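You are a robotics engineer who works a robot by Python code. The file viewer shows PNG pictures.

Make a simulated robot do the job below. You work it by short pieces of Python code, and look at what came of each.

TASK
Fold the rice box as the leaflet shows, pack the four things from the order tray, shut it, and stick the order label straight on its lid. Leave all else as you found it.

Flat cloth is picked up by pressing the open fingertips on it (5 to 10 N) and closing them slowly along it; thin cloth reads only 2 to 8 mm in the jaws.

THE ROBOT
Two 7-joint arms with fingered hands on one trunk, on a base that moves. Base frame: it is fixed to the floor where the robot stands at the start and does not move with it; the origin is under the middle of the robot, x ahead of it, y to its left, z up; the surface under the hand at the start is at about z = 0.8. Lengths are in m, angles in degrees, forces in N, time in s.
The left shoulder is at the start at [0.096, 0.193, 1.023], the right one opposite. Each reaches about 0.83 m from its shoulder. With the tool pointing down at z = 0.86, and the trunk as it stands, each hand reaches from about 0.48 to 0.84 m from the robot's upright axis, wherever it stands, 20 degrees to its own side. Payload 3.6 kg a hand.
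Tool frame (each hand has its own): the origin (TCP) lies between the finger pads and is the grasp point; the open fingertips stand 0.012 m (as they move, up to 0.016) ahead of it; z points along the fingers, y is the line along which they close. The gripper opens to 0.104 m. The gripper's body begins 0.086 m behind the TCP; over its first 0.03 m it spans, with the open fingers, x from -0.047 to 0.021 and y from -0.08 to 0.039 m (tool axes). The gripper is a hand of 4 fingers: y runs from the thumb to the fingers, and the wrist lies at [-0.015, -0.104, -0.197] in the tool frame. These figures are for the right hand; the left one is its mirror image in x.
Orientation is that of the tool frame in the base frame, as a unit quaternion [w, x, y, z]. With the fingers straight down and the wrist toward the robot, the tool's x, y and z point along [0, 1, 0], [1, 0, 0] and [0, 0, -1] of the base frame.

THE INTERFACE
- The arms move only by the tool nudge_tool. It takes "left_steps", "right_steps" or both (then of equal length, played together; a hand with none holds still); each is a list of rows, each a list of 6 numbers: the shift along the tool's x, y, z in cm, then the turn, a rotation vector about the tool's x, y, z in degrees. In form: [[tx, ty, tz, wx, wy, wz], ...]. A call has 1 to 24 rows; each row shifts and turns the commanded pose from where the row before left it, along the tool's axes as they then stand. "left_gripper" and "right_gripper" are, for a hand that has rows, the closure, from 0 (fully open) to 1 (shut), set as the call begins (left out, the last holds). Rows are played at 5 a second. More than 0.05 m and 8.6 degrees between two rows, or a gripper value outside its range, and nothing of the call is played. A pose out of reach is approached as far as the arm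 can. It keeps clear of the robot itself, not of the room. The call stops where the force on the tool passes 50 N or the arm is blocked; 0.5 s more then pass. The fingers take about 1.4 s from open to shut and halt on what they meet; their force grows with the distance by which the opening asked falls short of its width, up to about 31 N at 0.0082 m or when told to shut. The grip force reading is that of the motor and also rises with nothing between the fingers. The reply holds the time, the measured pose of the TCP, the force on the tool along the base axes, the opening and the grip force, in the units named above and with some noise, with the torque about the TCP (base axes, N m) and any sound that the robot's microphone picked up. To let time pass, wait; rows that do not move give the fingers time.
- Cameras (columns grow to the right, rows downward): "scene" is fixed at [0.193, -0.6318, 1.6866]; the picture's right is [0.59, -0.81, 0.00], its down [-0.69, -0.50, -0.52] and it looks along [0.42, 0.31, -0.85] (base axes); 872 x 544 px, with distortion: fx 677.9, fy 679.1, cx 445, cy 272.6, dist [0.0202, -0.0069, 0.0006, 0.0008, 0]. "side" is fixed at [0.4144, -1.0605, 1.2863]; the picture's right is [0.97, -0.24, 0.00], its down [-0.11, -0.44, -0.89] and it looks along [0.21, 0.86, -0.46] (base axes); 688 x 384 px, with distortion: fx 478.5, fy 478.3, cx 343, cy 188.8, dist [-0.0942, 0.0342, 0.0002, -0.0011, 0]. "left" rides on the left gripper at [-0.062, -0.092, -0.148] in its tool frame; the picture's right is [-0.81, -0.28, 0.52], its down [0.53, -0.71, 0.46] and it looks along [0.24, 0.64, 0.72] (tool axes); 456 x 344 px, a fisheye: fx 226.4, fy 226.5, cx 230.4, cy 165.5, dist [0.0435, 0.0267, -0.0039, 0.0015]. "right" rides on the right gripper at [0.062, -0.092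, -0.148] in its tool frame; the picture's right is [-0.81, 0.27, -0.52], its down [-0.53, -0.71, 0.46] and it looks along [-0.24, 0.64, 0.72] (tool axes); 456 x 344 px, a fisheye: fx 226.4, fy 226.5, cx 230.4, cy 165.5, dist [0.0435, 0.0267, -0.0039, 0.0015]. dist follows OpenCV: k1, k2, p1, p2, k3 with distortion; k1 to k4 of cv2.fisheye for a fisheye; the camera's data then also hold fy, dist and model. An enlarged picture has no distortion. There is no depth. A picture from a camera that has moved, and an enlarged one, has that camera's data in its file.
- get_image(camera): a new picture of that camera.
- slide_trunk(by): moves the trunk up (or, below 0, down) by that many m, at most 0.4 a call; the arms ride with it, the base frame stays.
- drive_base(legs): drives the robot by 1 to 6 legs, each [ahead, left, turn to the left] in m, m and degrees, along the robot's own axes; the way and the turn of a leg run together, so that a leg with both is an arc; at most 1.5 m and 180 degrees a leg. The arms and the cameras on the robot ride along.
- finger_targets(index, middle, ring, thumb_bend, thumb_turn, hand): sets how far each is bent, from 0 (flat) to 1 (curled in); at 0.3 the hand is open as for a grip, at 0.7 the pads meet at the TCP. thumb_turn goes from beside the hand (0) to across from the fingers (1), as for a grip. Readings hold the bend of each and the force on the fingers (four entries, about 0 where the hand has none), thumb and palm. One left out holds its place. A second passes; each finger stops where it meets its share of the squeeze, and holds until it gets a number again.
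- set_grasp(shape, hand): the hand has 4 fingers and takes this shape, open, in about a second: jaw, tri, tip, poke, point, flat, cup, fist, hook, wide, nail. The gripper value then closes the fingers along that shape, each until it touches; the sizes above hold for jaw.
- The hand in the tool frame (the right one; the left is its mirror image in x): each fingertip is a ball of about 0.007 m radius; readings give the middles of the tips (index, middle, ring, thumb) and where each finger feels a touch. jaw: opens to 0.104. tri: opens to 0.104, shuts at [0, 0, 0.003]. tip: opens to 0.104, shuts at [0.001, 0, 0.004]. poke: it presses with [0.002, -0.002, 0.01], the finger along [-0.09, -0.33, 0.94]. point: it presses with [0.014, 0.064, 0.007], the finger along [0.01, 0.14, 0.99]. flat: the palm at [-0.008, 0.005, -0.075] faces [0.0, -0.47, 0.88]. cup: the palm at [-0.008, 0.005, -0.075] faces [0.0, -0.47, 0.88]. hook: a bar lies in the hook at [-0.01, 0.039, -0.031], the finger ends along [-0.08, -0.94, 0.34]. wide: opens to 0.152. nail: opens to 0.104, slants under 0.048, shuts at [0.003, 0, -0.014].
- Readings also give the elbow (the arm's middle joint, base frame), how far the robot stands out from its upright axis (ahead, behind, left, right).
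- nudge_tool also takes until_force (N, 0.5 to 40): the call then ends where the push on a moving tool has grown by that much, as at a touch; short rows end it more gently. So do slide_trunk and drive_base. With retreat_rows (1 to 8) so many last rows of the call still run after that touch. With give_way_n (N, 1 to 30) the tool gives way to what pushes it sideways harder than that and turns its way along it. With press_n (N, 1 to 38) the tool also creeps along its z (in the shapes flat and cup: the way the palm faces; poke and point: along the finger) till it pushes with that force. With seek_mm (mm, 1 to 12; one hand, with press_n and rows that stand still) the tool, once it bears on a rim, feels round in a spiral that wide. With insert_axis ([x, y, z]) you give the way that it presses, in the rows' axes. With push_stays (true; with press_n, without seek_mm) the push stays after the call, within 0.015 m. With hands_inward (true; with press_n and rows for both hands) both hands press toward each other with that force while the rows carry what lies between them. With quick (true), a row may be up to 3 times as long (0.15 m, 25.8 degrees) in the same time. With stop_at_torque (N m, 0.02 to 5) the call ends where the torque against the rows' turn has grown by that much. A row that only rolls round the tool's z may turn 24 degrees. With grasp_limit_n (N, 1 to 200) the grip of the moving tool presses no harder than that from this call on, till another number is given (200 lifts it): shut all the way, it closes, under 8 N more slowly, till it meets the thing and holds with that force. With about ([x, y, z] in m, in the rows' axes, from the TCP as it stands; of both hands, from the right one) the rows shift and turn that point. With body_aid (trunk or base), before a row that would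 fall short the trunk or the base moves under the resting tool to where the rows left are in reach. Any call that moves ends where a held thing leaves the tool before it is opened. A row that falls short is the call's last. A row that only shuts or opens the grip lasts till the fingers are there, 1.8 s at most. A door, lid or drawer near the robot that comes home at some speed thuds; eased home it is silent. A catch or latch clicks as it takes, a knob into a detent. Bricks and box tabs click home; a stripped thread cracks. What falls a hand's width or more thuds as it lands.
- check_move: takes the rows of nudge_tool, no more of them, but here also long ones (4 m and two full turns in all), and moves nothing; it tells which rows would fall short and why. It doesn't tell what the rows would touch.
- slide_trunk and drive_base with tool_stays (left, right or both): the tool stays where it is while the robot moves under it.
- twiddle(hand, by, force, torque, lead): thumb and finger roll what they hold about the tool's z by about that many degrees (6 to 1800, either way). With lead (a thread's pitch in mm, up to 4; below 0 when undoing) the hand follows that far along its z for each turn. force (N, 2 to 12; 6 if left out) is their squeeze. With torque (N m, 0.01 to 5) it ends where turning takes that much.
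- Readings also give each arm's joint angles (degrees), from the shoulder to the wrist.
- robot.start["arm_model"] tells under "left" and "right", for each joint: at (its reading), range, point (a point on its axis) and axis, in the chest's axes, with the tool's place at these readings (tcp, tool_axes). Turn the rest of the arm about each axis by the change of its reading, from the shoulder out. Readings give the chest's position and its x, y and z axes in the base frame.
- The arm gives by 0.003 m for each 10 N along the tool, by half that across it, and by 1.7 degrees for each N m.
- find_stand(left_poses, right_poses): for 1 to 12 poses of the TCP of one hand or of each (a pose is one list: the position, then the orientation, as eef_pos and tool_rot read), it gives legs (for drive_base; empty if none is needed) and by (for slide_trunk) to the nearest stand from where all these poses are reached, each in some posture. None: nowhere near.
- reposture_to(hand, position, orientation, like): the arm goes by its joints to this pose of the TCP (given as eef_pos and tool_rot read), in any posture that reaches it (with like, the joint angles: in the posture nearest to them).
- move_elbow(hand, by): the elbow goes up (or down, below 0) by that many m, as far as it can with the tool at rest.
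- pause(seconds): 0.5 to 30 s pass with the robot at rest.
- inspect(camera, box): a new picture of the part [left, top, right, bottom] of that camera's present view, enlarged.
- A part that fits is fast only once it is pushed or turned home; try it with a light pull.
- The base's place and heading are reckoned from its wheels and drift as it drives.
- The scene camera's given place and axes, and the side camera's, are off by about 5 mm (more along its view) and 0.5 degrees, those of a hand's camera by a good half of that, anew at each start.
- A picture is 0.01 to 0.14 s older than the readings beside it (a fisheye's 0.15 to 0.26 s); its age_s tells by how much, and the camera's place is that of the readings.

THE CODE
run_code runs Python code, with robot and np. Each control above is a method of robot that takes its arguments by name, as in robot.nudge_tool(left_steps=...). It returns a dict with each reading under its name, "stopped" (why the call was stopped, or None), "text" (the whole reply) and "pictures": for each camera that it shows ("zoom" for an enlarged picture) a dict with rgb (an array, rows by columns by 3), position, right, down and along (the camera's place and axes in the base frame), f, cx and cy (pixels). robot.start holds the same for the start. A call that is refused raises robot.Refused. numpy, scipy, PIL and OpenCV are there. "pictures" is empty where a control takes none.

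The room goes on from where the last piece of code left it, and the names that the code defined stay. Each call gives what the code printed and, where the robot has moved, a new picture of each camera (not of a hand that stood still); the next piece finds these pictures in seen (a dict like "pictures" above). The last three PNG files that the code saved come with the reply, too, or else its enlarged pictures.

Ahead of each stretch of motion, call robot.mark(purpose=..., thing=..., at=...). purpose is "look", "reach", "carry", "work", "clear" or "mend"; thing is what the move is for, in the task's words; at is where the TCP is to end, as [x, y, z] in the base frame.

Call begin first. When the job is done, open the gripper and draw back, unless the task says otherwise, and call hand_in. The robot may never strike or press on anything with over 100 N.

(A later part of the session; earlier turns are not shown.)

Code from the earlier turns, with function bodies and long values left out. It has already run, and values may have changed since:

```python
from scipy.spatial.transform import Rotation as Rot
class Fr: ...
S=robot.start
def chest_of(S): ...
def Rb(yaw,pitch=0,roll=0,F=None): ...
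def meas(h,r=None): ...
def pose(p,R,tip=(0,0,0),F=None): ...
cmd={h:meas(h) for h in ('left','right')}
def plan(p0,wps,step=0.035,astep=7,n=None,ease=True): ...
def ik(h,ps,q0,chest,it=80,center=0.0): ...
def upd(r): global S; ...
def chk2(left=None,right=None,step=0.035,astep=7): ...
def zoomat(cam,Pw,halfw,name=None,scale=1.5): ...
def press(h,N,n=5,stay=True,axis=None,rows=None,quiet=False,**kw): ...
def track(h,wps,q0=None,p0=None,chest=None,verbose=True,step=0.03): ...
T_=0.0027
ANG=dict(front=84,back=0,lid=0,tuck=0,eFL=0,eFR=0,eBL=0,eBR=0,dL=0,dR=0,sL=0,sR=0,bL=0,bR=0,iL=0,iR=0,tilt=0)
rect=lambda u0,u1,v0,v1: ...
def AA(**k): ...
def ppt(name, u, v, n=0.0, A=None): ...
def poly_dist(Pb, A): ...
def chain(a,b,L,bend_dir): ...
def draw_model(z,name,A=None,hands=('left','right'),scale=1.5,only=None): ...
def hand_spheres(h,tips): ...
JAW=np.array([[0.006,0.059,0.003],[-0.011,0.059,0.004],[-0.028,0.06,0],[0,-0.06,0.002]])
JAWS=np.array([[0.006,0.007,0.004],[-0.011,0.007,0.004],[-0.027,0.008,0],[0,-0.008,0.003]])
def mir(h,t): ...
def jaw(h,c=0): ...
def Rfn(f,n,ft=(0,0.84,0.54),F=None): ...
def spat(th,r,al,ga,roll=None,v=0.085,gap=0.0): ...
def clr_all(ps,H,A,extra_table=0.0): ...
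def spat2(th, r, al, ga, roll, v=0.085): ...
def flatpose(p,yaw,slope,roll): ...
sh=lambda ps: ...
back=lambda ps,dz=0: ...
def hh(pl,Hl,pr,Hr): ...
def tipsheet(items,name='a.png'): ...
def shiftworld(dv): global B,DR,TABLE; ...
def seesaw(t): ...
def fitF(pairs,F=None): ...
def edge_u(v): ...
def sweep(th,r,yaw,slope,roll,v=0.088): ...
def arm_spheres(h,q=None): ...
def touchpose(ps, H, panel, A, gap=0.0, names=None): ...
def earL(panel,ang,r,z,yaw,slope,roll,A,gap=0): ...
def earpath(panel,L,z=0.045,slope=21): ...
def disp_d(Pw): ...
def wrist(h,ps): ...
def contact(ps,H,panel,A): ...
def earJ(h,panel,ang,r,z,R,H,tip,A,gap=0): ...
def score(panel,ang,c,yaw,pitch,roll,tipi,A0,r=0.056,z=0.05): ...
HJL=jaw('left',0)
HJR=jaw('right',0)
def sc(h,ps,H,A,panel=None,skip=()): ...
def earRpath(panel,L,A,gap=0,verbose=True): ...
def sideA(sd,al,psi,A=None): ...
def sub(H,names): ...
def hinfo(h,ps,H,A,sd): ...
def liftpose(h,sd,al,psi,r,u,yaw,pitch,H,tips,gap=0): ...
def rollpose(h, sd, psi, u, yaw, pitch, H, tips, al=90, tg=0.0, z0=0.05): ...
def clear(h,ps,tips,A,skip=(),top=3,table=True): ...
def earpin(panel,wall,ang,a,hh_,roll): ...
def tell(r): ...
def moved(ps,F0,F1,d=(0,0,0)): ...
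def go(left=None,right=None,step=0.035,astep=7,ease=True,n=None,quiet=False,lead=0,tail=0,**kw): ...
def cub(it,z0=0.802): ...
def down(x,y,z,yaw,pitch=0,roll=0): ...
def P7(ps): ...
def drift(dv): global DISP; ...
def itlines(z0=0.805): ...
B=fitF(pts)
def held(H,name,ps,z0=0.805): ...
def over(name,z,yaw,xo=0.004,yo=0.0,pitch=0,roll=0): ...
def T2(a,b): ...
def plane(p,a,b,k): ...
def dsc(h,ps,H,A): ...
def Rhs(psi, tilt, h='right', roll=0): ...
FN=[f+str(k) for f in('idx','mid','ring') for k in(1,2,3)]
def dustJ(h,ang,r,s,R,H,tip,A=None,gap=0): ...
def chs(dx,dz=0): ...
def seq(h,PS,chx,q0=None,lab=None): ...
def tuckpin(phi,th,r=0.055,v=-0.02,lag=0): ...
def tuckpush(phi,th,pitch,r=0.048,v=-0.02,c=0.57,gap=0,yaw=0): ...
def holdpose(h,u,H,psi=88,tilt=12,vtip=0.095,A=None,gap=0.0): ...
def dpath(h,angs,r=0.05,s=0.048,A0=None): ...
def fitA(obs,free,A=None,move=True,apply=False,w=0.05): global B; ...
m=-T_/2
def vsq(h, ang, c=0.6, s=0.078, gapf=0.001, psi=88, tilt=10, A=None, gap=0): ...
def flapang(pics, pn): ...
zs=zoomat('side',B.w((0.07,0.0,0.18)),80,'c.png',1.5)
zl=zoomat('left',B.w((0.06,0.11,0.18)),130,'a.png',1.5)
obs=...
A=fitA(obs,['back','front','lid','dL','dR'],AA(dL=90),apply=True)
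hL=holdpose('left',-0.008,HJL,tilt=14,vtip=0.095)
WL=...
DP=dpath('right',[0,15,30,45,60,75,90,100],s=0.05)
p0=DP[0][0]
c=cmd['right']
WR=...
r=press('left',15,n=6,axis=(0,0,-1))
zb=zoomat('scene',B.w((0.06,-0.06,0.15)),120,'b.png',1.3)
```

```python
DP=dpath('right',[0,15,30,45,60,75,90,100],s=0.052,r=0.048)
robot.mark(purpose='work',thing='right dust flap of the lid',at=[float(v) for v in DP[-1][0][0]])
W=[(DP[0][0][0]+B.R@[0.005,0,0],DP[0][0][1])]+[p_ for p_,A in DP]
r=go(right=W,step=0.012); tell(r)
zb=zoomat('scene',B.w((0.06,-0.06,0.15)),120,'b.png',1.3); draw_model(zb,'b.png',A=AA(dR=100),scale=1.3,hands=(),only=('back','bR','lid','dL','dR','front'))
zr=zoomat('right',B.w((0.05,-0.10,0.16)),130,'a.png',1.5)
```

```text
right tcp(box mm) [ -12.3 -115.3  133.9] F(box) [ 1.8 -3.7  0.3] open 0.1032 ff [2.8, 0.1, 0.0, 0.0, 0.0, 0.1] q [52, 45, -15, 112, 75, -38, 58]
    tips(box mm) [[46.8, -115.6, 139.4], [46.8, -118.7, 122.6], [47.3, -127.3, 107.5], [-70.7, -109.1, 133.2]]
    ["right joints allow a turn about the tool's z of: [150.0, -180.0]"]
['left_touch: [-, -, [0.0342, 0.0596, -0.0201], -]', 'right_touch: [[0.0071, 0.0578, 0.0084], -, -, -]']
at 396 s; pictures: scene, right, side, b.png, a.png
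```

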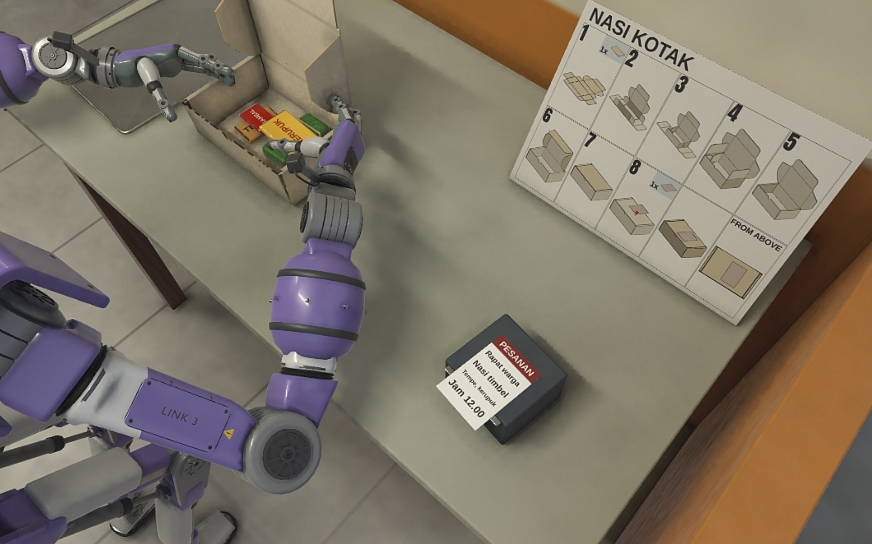

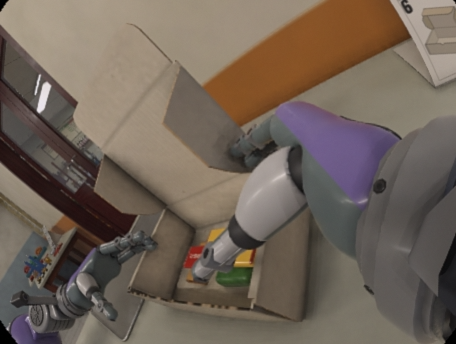

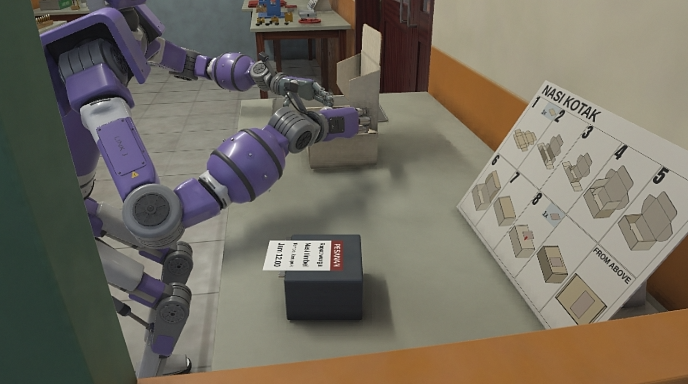

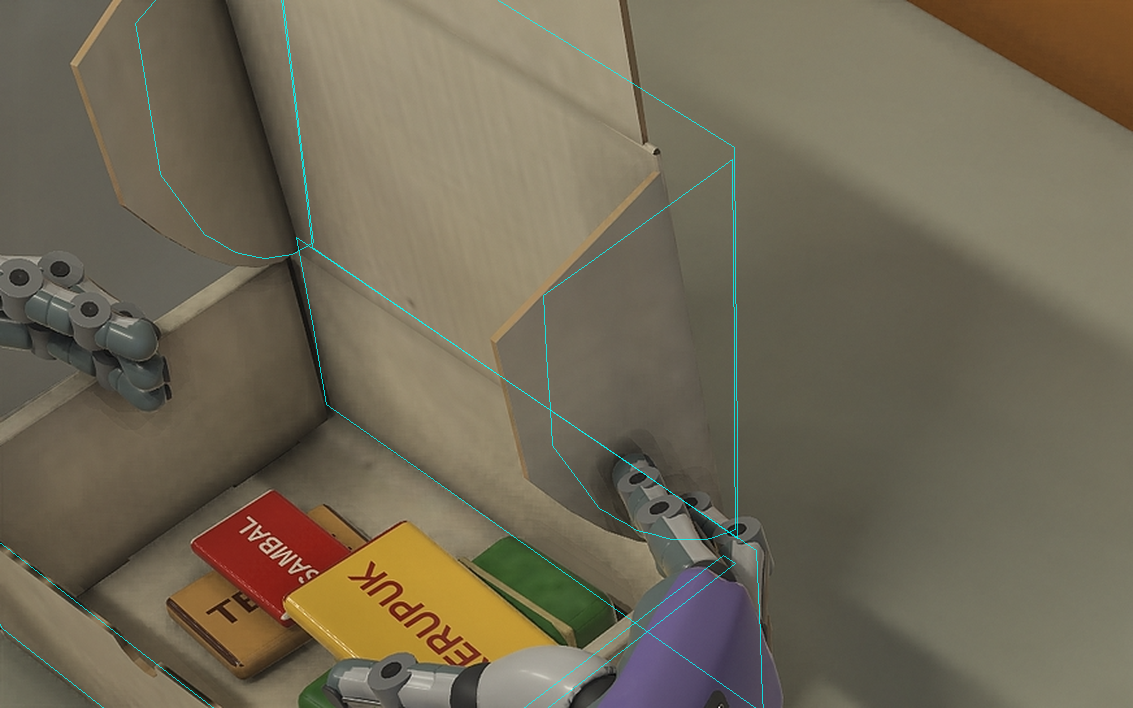

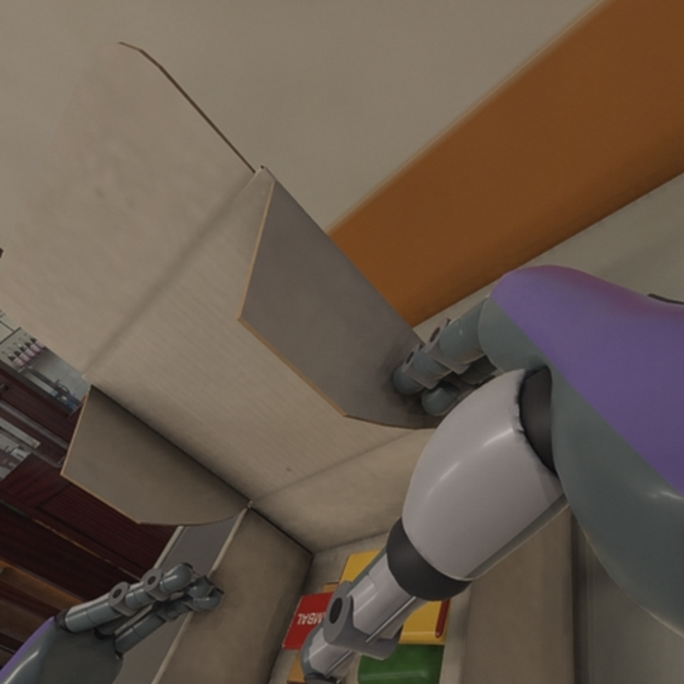

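```python
obs=[(zb,(655,150),1.3,'lid',0.308,-0.112,m),(zb,(494,341),1.3,'dR',0.279,-0.181,m),(zb,(526,477),1.3,'dR',0.223,-0.181,m),
(zb,(332,412),1.3,'base',0.079,0.114,0),(zb,(121,203),1.3,'dL',0.223,0.181,m),(zb,(74,65),1.3,'dL',0.279,0.181,m),
(zr,(262,168),1.5,'lid',0.308,-0.112,m),(zr,(240,319),1.5,'dR',0.279,-0.181,m),(zr,(345,415),1.5,'dR',0.223,-0.181,m),(zr,(62,474),1.5,'dL',0.279,0.181,m),(zr,(139,523),1.5,'dL',0.223,0.181,m),(zr,(314,554),1.5,'base',0.079,0.114,0),(zr,(250,503),1.5,'lid',0.157,0.112,0)]
A=fitA(obs,['back','lid','dL','dR'],AA(dR=96,lid=3,back=89),apply=True,w=0.3); ANG.update(A)
print(dsc('right',meas('right'),HJR,ANG),clear('right',meas('right'),HJR,ANG))
for a,lid,bk,rr_ in ((110,3,88,0.040),(120,1,86,0.043),(131,-2,85,0.046)):
    p_,A_=dustJ('right',a,rr_,0.058,Rhs(92,16),HJR,JAW[0],A=AA(lid=lid,back=bk)); print(a,(B.b(p_[0])*1000).round(),dsc('right',p_,HJR,A_))
```

```text
{'back': 87.8, 'lid': 1.5, 'dL': 101.2, 'dR': 99.1, 'du': 0.8, 'dv': 4.7, 'yaw': 1.1} res mm [6.8 0.8 1.  3.  1.9 1.2 7.  2.6 1.8 2.7 2.  5.8 5.3]
['idx3', 's', 59, 'r', 37, [(18, 'bR', 'ring3'), (19, 'sR', 'ring3')], 'w', 0.383] [(6, 'dR', 'idx3'), (18, 'bR', 'ring3'), (19, 'sR', 'ring3')]
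110 [ -19. -113.  132.] ['idx3', 's', 58, 'r', 40, [(13, 'bR', 'ring3'), (15, 'iR', 'ring3')], 'w', 0.405]
120 [ -14. -105.  135.] ['idx3', 's', 58, 'r', 43, [(17, 'bR', 'ring3'), (18, 'iR', 'ring3')], 'w', 0.407]
131 [ -7. -95. 137.] ['idx3', 's', 58, 'r', 46, [(21, 'bR', 'ring3'), (23, 'iR', 'ring3')], 'w', 0.411]
at 396 s; pictures: none, as the robot has not moved
```

```python
Bs=B
o=B.w((-0.0008,-0.0047,0)); B=Fr(o[0],o[1],B.deg-1.1); ANG.update(dict(back=87,lid=3,dR=62))
c=cmd['right']
W=[(c[0]+B.R@[0.001,-0.025,0],c[1]),(c[0]+B.R@[0.006,-0.062,0.004],c[1])]
r=go(right=W,step=0.016,quiet=True)
p60,A_,H6=vsq('right',60,c=0.56,s=0.072,gapf=0.003)
W=[(p60[0]+B.R@[-0.025,-0.022,0],p60[1]),(p60[0]+B.R@[0,-0.016,0],p60[1])]
r=go(right=W,step=0.025,right_gripper=0.56); tell(r)
zb=zoomat('scene',B.w((0.04,-0.02,0.13)),140,'b.png',1.3)
zr=zoomat('right',B.w((0.05,-0.10,0.16)),130,'a.png',1.5)
zs=zoomat('side',B.w((0.05,0.0,0.16)),90,'c.png',1.5)
```

```text
right tcp(box mm) [  66.8 -169.   150.2] F(box) [ 0.3 -0.1 -0.4] open 0.0453 ff [0.1, 0.1, 0.0, 0.0, 0.0, 0.0] q [65, 39, -12, 86, 99, -47, 32]
    tips(box mm) [[95.7, -164.8, 155.4], [96.7, -168.5, 138.6], [97.4, -175.4, 123.8], [39.4, -164.2, 149.7]]
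    ["right joints allow a turn about the tool's z of: [120.0, -70.0]"]
['left_touch: [-, -, [0.0327, 0.06, -0.02], -]']
at 404 s; pictures: scene, right, side, b.png, a.png, c.png
```

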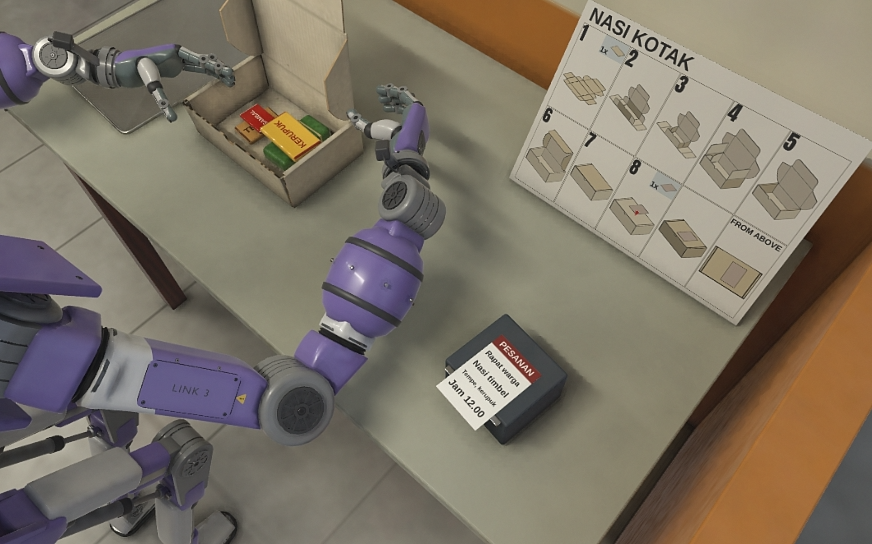

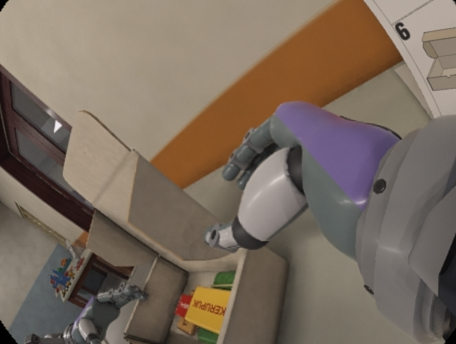

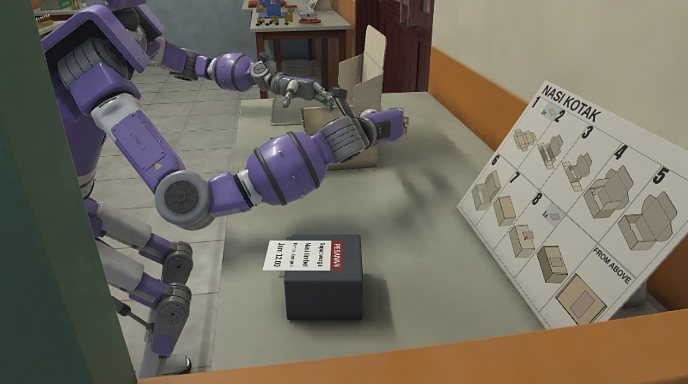

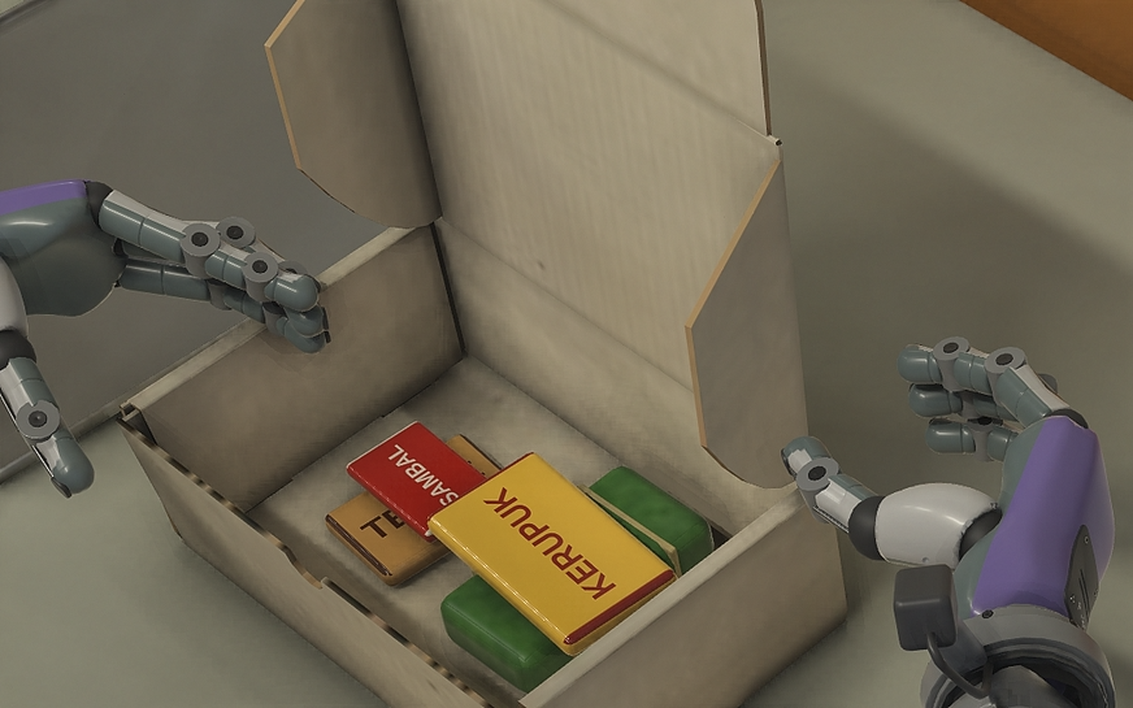

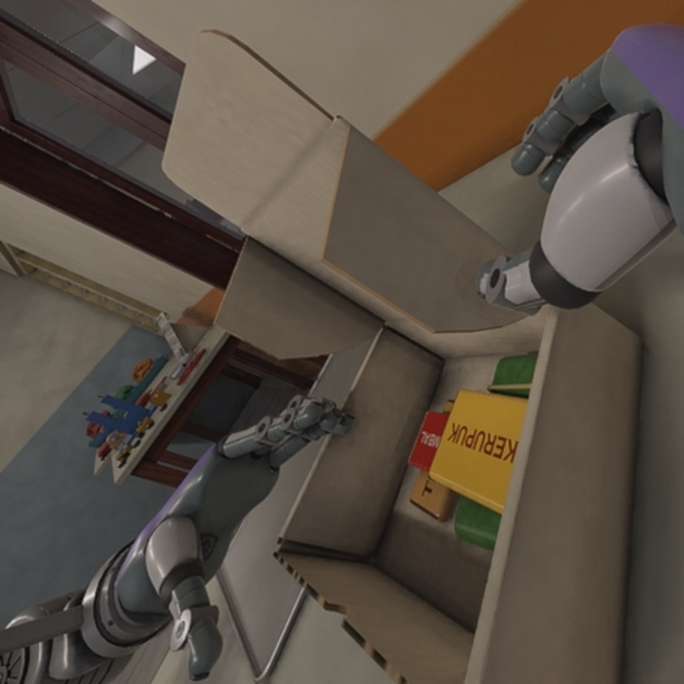

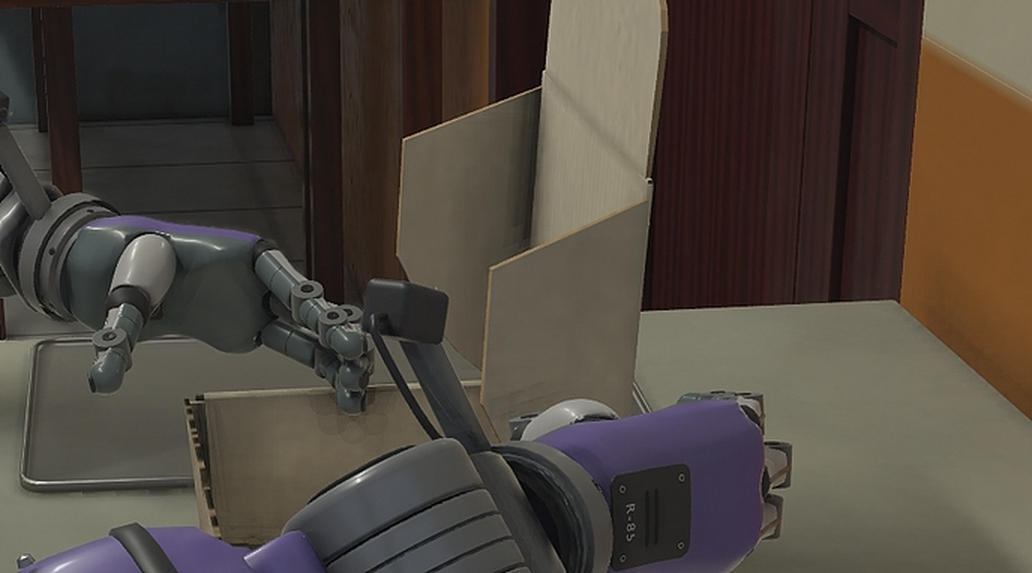

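```python
obs=[(zb,(777,141),1.3,'lid',0.308,-0.112,m),(zb,(689,327),1.3,'dR',0.279,-0.181,m),(zb,(703,446),1.3,'dR',0.223,-0.181,m),
(zb,(467,356),1.3,'base',0.079,0.114,0),(zb,(299,168),1.3,'dL',0.223,0.181,m),(zb,(268,46),1.3,'dL',0.279,0.181,m),(zb,(119,420),1.3,'front',-0.157,0.121,m),(zb,(178,535),1.3,'base',-0.0805,0.1235,-T_),(zb,(846,620),1.3,'base',0.0805,-0.1235,-T_),
(zs,(649,180),1.5,'lid',0.308,-0.112,m),(zs,(544,71),1.5,'lid',0.308,0.112,m),(zs,(491,268),1.5,'dR',0.279,-0.181,m),(zs,(483,402),1.5,'dR',0.223,-0.181,m),(zs,(404,140),1.5,'dL',0.279,0.181,m),(zs,(398,254),1.5,'dL',0.223,0.181,m),
(zr,(337,117),1.5,'lid',0.308,-0.112,m),(zr,(324,259),1.5,'dR',0.279,-0.181,m),(zr,(435,331),1.5,'dR',0.223,-0.181,m),(zr,(642,338),1.5,'base',0.0805,-0.1235,-T_)]
A=fitA(obs,['back','front','lid','dL','dR'],AA(dR=70),apply=True); ANG.update(A)
for a in (65,90,110,120,131):
    ps_,A_,H_=vsq('right',a,c=0.56,s=0.07,gapf=0.001); print(a,(B.b(ps_[0])*1000).round(),dsc('right',ps_,H_,A_))
for c_ in (0.6,0.63,0.66):
    ps_,A_,H_=vsq('right',131,c=c_,s=0.07,gapf=0.0); print(c_,(B.b(ps_[0])*1000).round(),dsc('right',ps_,H_,A_))
```

```text
{'back': 87.1, 'front': 86.5, 'lid': -0.2, 'dL': 101.1, 'dR': 72.5, 'du': -0.4, 'dv': 1.0, 'yaw': -0.4} res mm [1.6 1.3 0.9 2.7 1.2 1.2 4.1 2.3 2.1 2.9 3.1 1.  2.  1.1 2.3 2.6 3.3 2.6
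 1.8]
65 [  68. -149.  151.] ['th3', 's', 70, 'r', 60, [(27, 'lid', 'idx3'), (46, 'sR', 'ring3')], 'w', 0.472]
90 [  68. -125.  151.] ['th3', 's', 70, 'r', 50, [(5, 'lid', 'idx3'), (36, 'bR', 'ring3')], 'w', 0.467]
110 [  68. -107.  151.] ['th3', 's', 70, 'r', 49, [(1, 'lid', 'mid3'), (36, 'bR', 'ring3')], 'w', 0.464]
120 [ 68. -98. 151.] ['th3', 's', 70, 'r', 52, [(1, 'lid', 'mid3'), (36, 'back', 'ring3')], 'w', 0.463]
131 [ 68. -85. 151.] ['th3', 's', 70, 'r', 57, [(1, 'lid', 'mid3'), (36, 'back', 'ring3')], 'w', 0.461]
0.6 [ 69. -88. 150.] ['th3', 's', 70, 'r', 53, [(0, 'lid', 'mid3'), (35, 'back', 'ring3')], 'w', 0.463]
0.63 [ 70. -90. 150.] ['th3', 's', 70, 'r', 49, [(0, 'lid', 'mid3'), (35, 'back', 'ring3')], 'w', 0.465]
0.66 [ 72. -93. 150.] ['th3', 's', 70, 'r', 45, [(0, 'lid', 'mid3'), (36, 'back', 'ring3')], 'w', 0.466]
at 404 s; pictures: none, as the robot has not moved
```

```python
cmd['right']=meas('right')
W=[vsq('right',a,c=0.56,s=0.07,gapf=0.002)[0] for a in (70,116)]
pe=vsq('right',134,c=0.66,s=0.07,gapf=0.0)[0]
robot.mark(purpose='work',thing='right dust flap of the lid',at=[float(v) for v in pe[0]])
r=go(right=W,step=0.012,quiet=True)
r=go(right=[pe],n=3,right_gripper=0.66,tail=1); tell(r)
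zb=zoomat('scene',B.w((0.04,-0.02,0.13)),140,'b.png',1.3)
zr=zoomat('right',B.w((0.05,-0.08,0.17)),130,'a.png',1.5)
zs=zoomat('side',B.w((0.05,0.0,0.16)),90,'c.png',1.5)
```

```text
right tcp(box mm) [ 72.9 -92.2 151.7] F(box) [-0.  -4.   0.8] open 0.0277 ff [0.2, 0.1, 1.3, 0.0, 3.0, 0.1] q [69, 35, -22, 90, 87, -40, 47]
    tips(box mm) [[91.4, -88.6, 155.4], [92.3, -92.0, 138.8], [91.8, -98.0, 122.8], [55.1, -89.6, 152.5]]
    ["right joints allow a turn about the tool's z of: [120.0, -80.0]"]
['left_touch: [-, -, [0.0331, 0.0599, -0.02], -]', 'right_touch: [-, -, [-0.028, 0.0145, -0.0003], [0.0011, -0.0134, 0.0064]]']
at 409 s; pictures: scene, right, side, b.png, a.png, c.png
```

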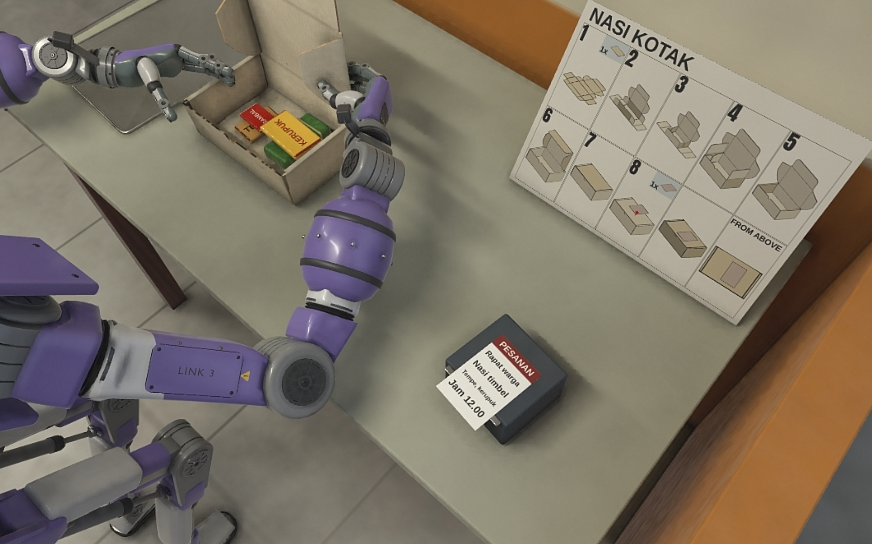

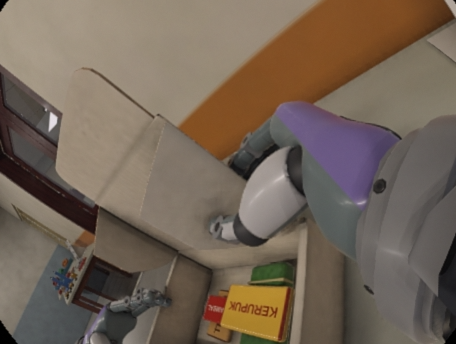

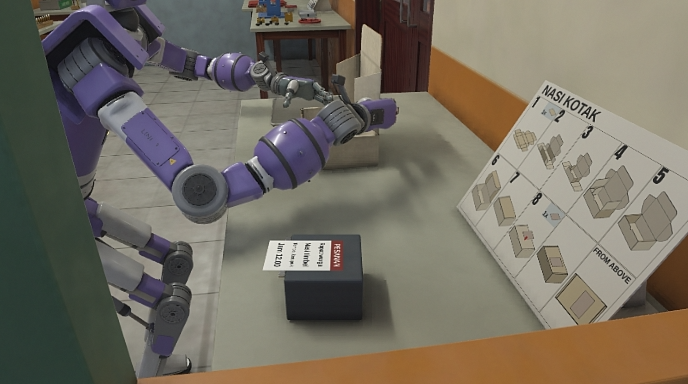

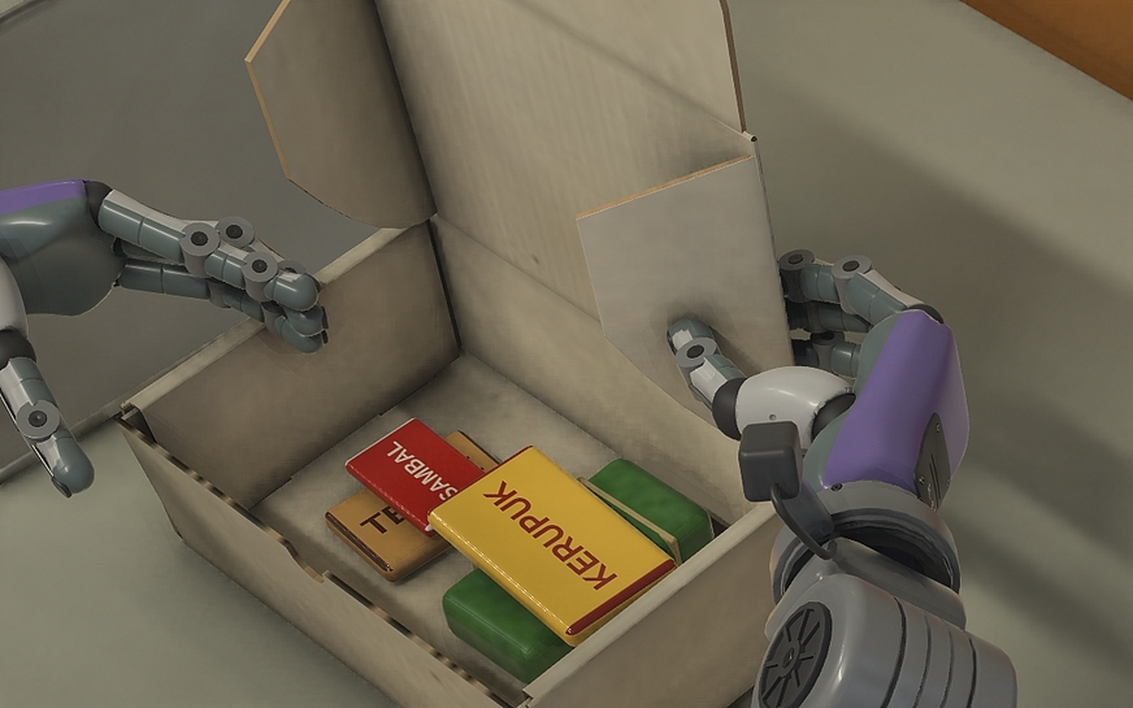

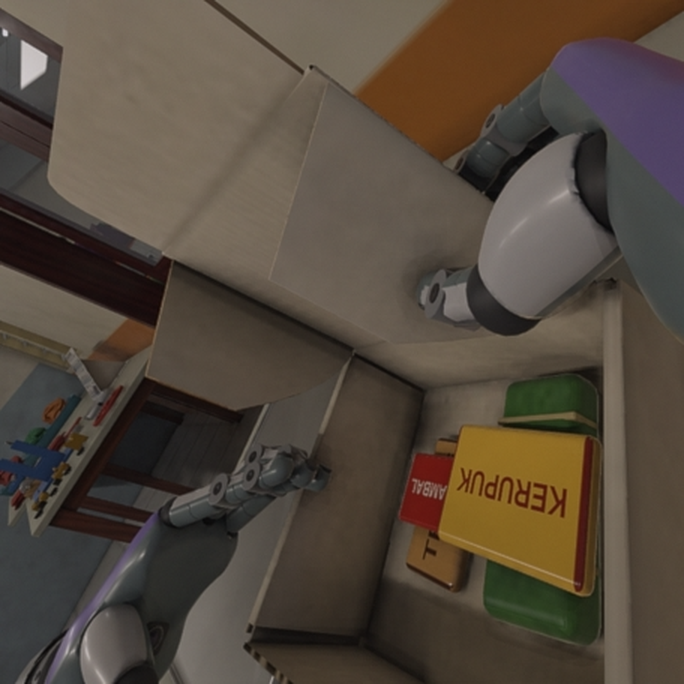

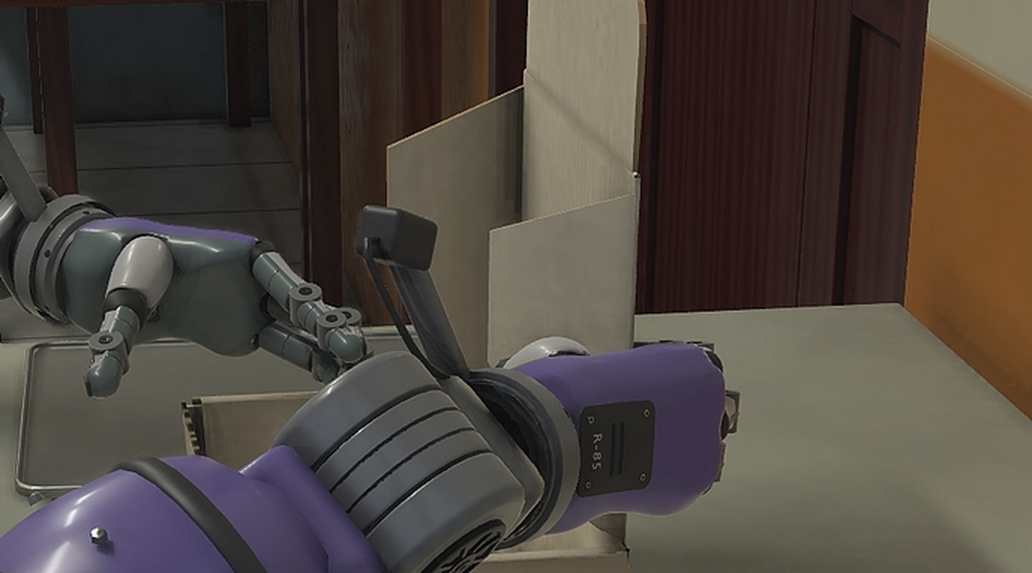

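```python
flapang({'near':[(zs,(636,176),1.5),(zr,(311,68),1.5),(zb,(752,137),1.3)],'far':[(zs,(526,70),1.5),(zr,(163,252),1.5)],'c1':[(zs,(490,230),1.5),(zb,(577,218),1.3),(zr,(270,279),1.5)],'c2':[(zb,(604,336),1.3),(zr,(384,342),1.5)]},'dR')
r=upd(robot.get_image(camera='right')); print(S['right_opening'],S['right_fingertips'],S['right_finger forces'])
```

```text
near [  87.7 -105.8  234.5] [0.8 1.2 0.5]
far [ 85.5 126.9 231.8] [0.6 0.6]
c1 [ 37.2 -58.  202.2] [1.3 1.3 1.8]
c2 [ 34.8 -61.9 149.6] [1.2 1.2]
flap angle 136.15278676817533 len 0.07022483824810509
0.0277 [[0.0053, 0.0181, 0.0034], [-0.0116, 0.02, 0.0029], [-0.0284, 0.0205, -0.0003], [0.0002, -0.0179, 0.0021]] [0.2, 0.1, 1.3, 0.0, 3.0, 0.1]
at 411 s; pictures: none, as the robot has not moved
```

```python
c=cmd['right']
robot.mark(purpose='clear',thing='right dust flap of the lid',at=[float(v) for v in c[0]+B.R@[0,-0.062,0]])
r=go(right=[(c[0]+B.R@[0.0,-0.03,0],c[1]),(c[0]+B.R@[-0.002,-0.062,0],c[1])],step=0.013,right_gripper=0.58); tell(r)
zb=zoomat('scene',B.w((0.04,-0.02,0.13)),140,'b.png',1.3)
zr=zoomat('right',B.w((0.05,-0.08,0.17)),130,'a.png',1.5)
zs=zoomat('side',B.w((0.05,0.0,0.2)),90,'c.png',1.5)
```

```text
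right tcp(box mm) [  69.5 -153.2  152.1] F(box) [ 0.3 -0.2 -0.6] open 0.0423 ff [0.0, 0.0, 0.1, 0.0, 0.0, 0.1] q [67, 39, -16, 87, 96, -46, 38]
    tips(box mm) [[99.2, -149.9, 155.6], [98.1, -151.6, 139.2], [98.6, -159.2, 122.8], [39.7, -148.6, 153.4]]
    ["right joints allow a turn about the tool's z of: [110.0, -80.0]"]
['left_touch: [-, -, [0.0328, 0.0593, -0.0205], -]']
at 414 s; pictures: scene, right, side, b.png, a.png, c.png
```

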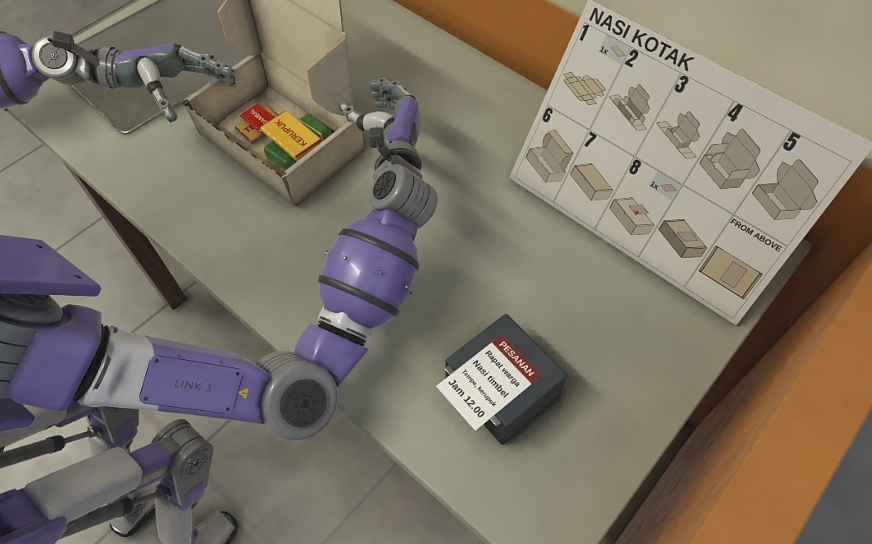

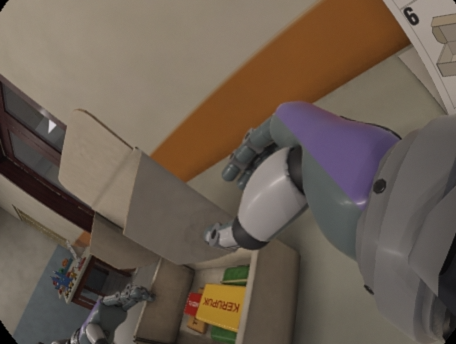

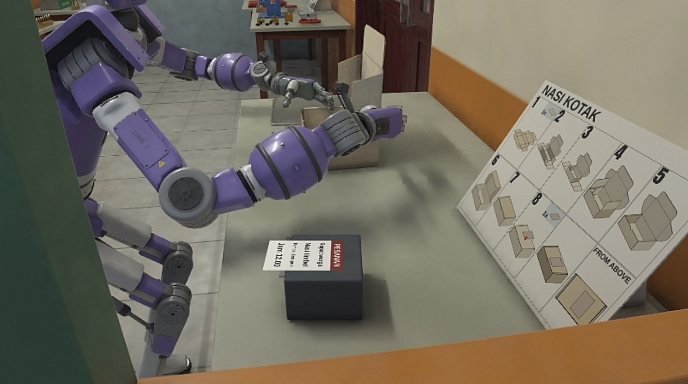

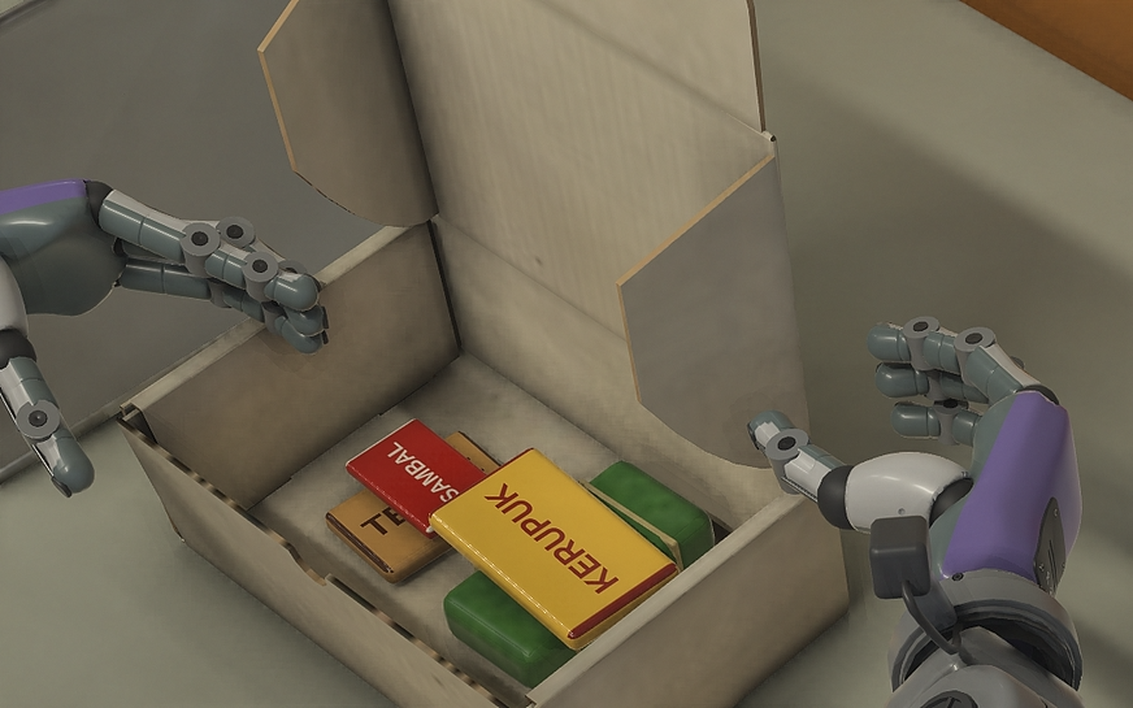

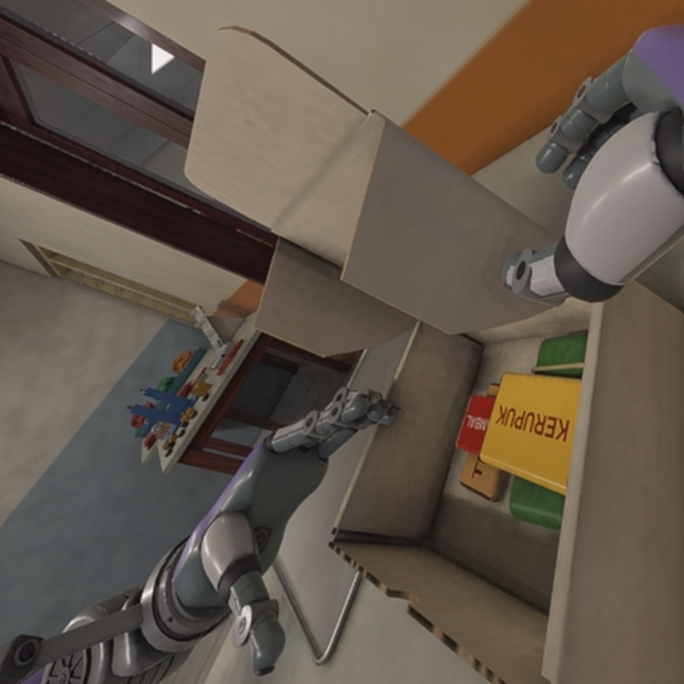

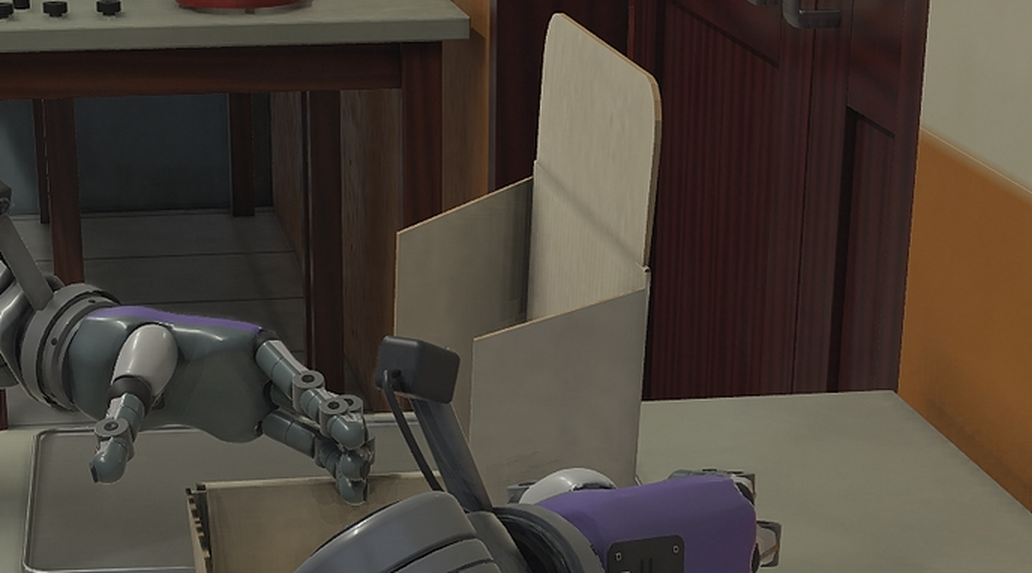

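```python
obs=[(zb,(771,137),1.3,'lid',0.308,-0.112,m),(zb,(619,284),1.3,'dR',0.279,-0.181,m),(zb,(639,402),1.3,'dR',0.223,-0.181,m),
(zb,(463,353),1.3,'base',0.079,0.114,0),(zb,(294,171),1.3,'dL',0.223,0.181,m),(zb,(261,51),1.3,'dL',0.279,0.181,m),(zb,(118,420),1.3,'front',-0.157,0.121,m),(zb,(179,536),1.3,'base',-0.0805,0.1235,-T_),(zb,(848,612),1.3,'base',0.0805,-0.1235,-T_),
(zs,(647,270),1.5,'lid',0.308,-0.112,m),(zs,(536,162),1.5,'lid',0.308,0.112,m),(zs,(474,338),1.5,'dR',0.279,-0.181,m),(zs,(398,234),1.5,'dL',0.279,0.181,m),(zs,(558,13),1.5,'tuck',0.381,0.088,m),(zs,(650,75),1.5,'tuck',0.381,-0.088,m),
(zr,(373,111),1.5,'lid',0.308,-0.112,m),(zr,(343,277),1.5,'dR',0.279,-0.181,m),(zr,(450,333),1.5,'dR',0.223,-0.181,m),(zr,(228,28),1.5,'tuck',0.381,-0.088,m)]
A=fitA(obs,['back','front','lid','dL','dR','tuck'],AA(dR=95),apply=True); ANG.update(A); print(B.o,B.deg)
draw_model(zs,'c.png',hands=(),scale=1.5,only=('tuck','lid','dL','dR'))
```

```text
{'back': 87.6, 'front': 86.4, 'lid': 0.4, 'dL': 101.7, 'dR': 100.3, 'tuck': -1.5, 'du': 2.4, 'dv': 1.3, 'yaw': 1.3} res mm [0.9 1.2 1.2 2.3 1.5 1.1 3.3 2.5 2.4 2.6 2.2 1.2 1.1 1.4 2.3 2.1 1.5 1.5
 3.5]
[0.68809889 0.07583947 0.8       ] -4.057965344076769
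at 414 s; pictures: c.png
```

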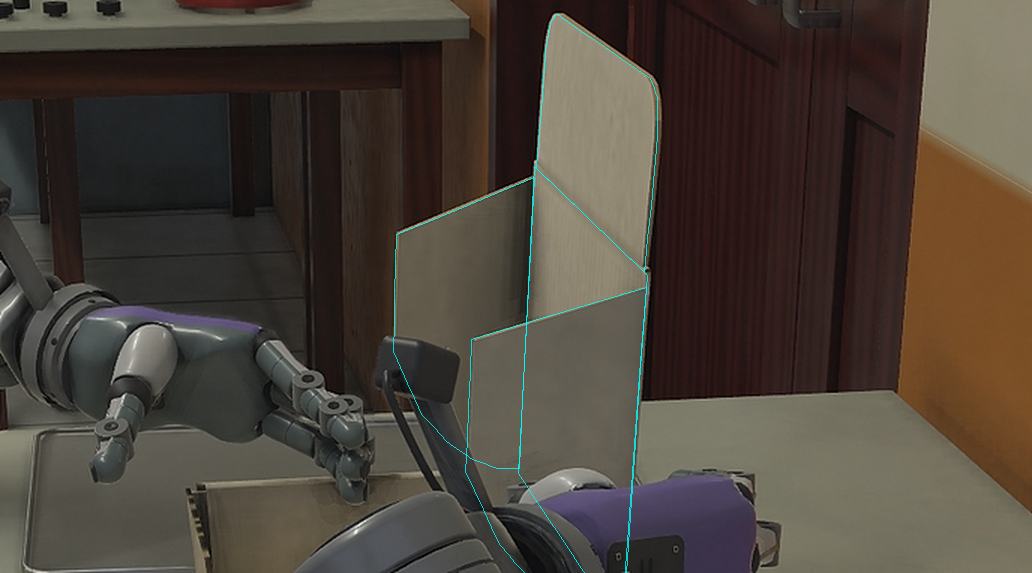

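```python
cmd['left']=meas('left'); cmd['right']=meas('right')
H55=jaw('left',0.55)
def nudge(pn,ang,pitch=35,n=0.058,s=0.095,H=H55,gap=0):
    sg=1 if pn=='dL' else -1; A=AA(**{pn:ang}); R=Rb(0,pitch); nm,C,rr=H
    tip=mir('left',(JAW+(JAWS-JAW)*0.55)[1]); ps=pose(ppt('lid',0.156+s,0,n,A),R,tip)
    for k in range(60):
        d=(poly_dist(B.b(ps[0]+C@R.T),A)[pn]-rr).min()-gap
        if abs(d)<1e-4: break
        ps=(ps[0]+B.R[:,1]*sg*d*0.8,R)
    return ps,A
for pn in('dL','dR'):
    for a in(101,90):
        p_,A_=nudge(pn,a); print(pn,a,(B.b(p_[0])*1000).round(1),contact(p_,H55,pn,A_),clear('left',p_,H55,A_,skip=(pn,),top=2))
def blockpose(psi=110,tilt=24,z=0.058,gapf=0.001,gapt=0.002,A=None):
    A=A or ANG; R=Rhs(psi,tilt); nm,C,rr=HJR; ps=pose((0.05,-0.11,z),R); th=np.array([n_.startswith('th') for n_ in nm])
    for k in range(4):
        ps=touchpose(ps,HJR,'back',A,gapf,names=FN); ps=touchpose(ps,HJR,'sR',A,gapt,names=('th1','th2','th3'))
    return ps
pb=blockpose(); print((B.b(pb[0])*1000).round(1),clear('right',pb,HJR,ANG,top=5),contact(pb,HJR,'back',ANG),contact(pb,HJR,'sR',ANG))
WR=[(pb[0]+B.R@[0.02,-0.055,0.045],Rhs(100,18)),(pb[0]+B.R@[0.012,-0.03,0.004],pb[1]),(pb[0]+B.R@[0.006,-0.002,0],pb[1])]
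print([ (clear('right',p_,HJR,ANG,top=1)[0]) for p_ in plan(cmd['right'],WR,0.02)]); track('right',WR)
c=cmd['left']; n1=nudge('dL',90)[0]
WL=[(c[0]+B.R@[0,0,0.04],c[1]),pose((-0.04,0.06,0.165),Rhs(50,35,'left',roll=-30)),(n1[0]+B.R@[-0.012,-0.025,0],n1[1]),(n1[0]+B.R@[0,-0.018,0],n1[1])]
for H in (HJL,H55): print([ (clear('left',p_,H,ANG,top=1)[0]) for p_ in plan(cmd['left'],WL,0.025)])
track('left',WL); chk2(left=WL,right=WR)
for p_ in WL: print(np.degrees(Rot.from_matrix(c[1].T@p_[1]).magnitude()).round(),np.degrees(Rot.from_matrix(n1[1].T@p_[1]).magnitude()).round())
```

```text
dL 101 [  0.4  63.2 162.4] ('ring2', array([281., 174.,  11.])) [(44, 'lid', 'mid2'), (54, 'tuck', 'mid2')]
dL 90 [  0.4  75.1 162.4] ('ring2', array([281., 171.,  11.])) [(44, 'lid', 'mid2'), (54, 'tuck', 'mid2')]
dR 101 [  0.4 -84.1 162.4] ('idx2', array([ 278., -174.,   11.])) [(44, 'lid', 'mid2'), (54, 'tuck', 'mid2')]
dR 90 [  0.4 -96.1 162.4] ('idx2', array([ 278., -172.,   11.])) [(44, 'lid', 'mid2'), (54, 'bR', 'th3')]
[  38.8 -115.5   58.5] [(1, 'back', 'idx3'), (2, 'sR', 'th3'), (5, 'eFR', 'th3'), (8, 'lid', 'idx2'), (9, 'eBR', 'idx2')] ('idx3', array([140., -90.,  -8.])) ('th3', array([ -18., -177.,  -10.]))
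[(48, 'dR', 'th3'), (47, 'lid', 'idx3'), (45, 'back', 'mid3'), (34, 'back', 'idx3'), (19, 'back', 'idx3'), (13, 'back', 'idx3'), (9, 'back', 'idx3'), (4, 'sR', 'th3')]
right err 0.0000 min margins [91, 54, 124, 57, 59, 45, 147] end [77, 31, -23, 63, 103, -67, 4] elbow z min 0.90
[(4, 'bL', 'ring2'), (11, 'dL', 'mid2'), (5, 'dL', 'mid2'), (3, 'dL', 'mid2'), (2, 'dL', 'mid2'), (1, 'dL', 'mid3'), (-2, 'dL', 'ring3'), (-3, 'dL', 'ring3'), (-4, 'dL', 'ring3'), (-7, 'dL', 'ring3'), (-7, 'dL', 'ring3'), (-8, 'dL', 'ring3'), (-8, 'dL', 'ring2'), (-5, 'dL', 'ring2'), (1, 'dL', 'ring2'), (8, 'dL', 'ring2'), (12, 'dL', 'ring2'), (8, 'dL', 'ring2')]
[(4, 'bL', 'ring2'), (25, 'bL', 'ring2'), (23, 'dL', 'mid2'), (20, 'dL', 'mid2'), (18, 'dL', 'mid2'), (17, 'dL', 'mid2'), (15, 'dL', 'mid2'), (14, 'dL', 'mid2'), (14, 'dL', 'mid2'), (12, 'dL', 'ring2'), (9, 'dL', 'ring2'), (6, 'dL', 'ring2'), (3, 'dL', 'ring2'), (3, 'dL', 'ring2'), (4, 'dL', 'ring2'), (7, 'dL', 'ring2'), (9, 'dL', 'ring2'), (5, 'dL', 'ring2')]
left err 0.0000 min margins [76, 56, 82, 12, 51, 29, 74] end [94, 33, -62, 123, 6, -86, 65] elbow z min 0.92
['every row is in reach']
0.0 81.0
41.0 45.0
81.0 0.0
81.0 0.0
at 416 s; pictures: scene, side
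```

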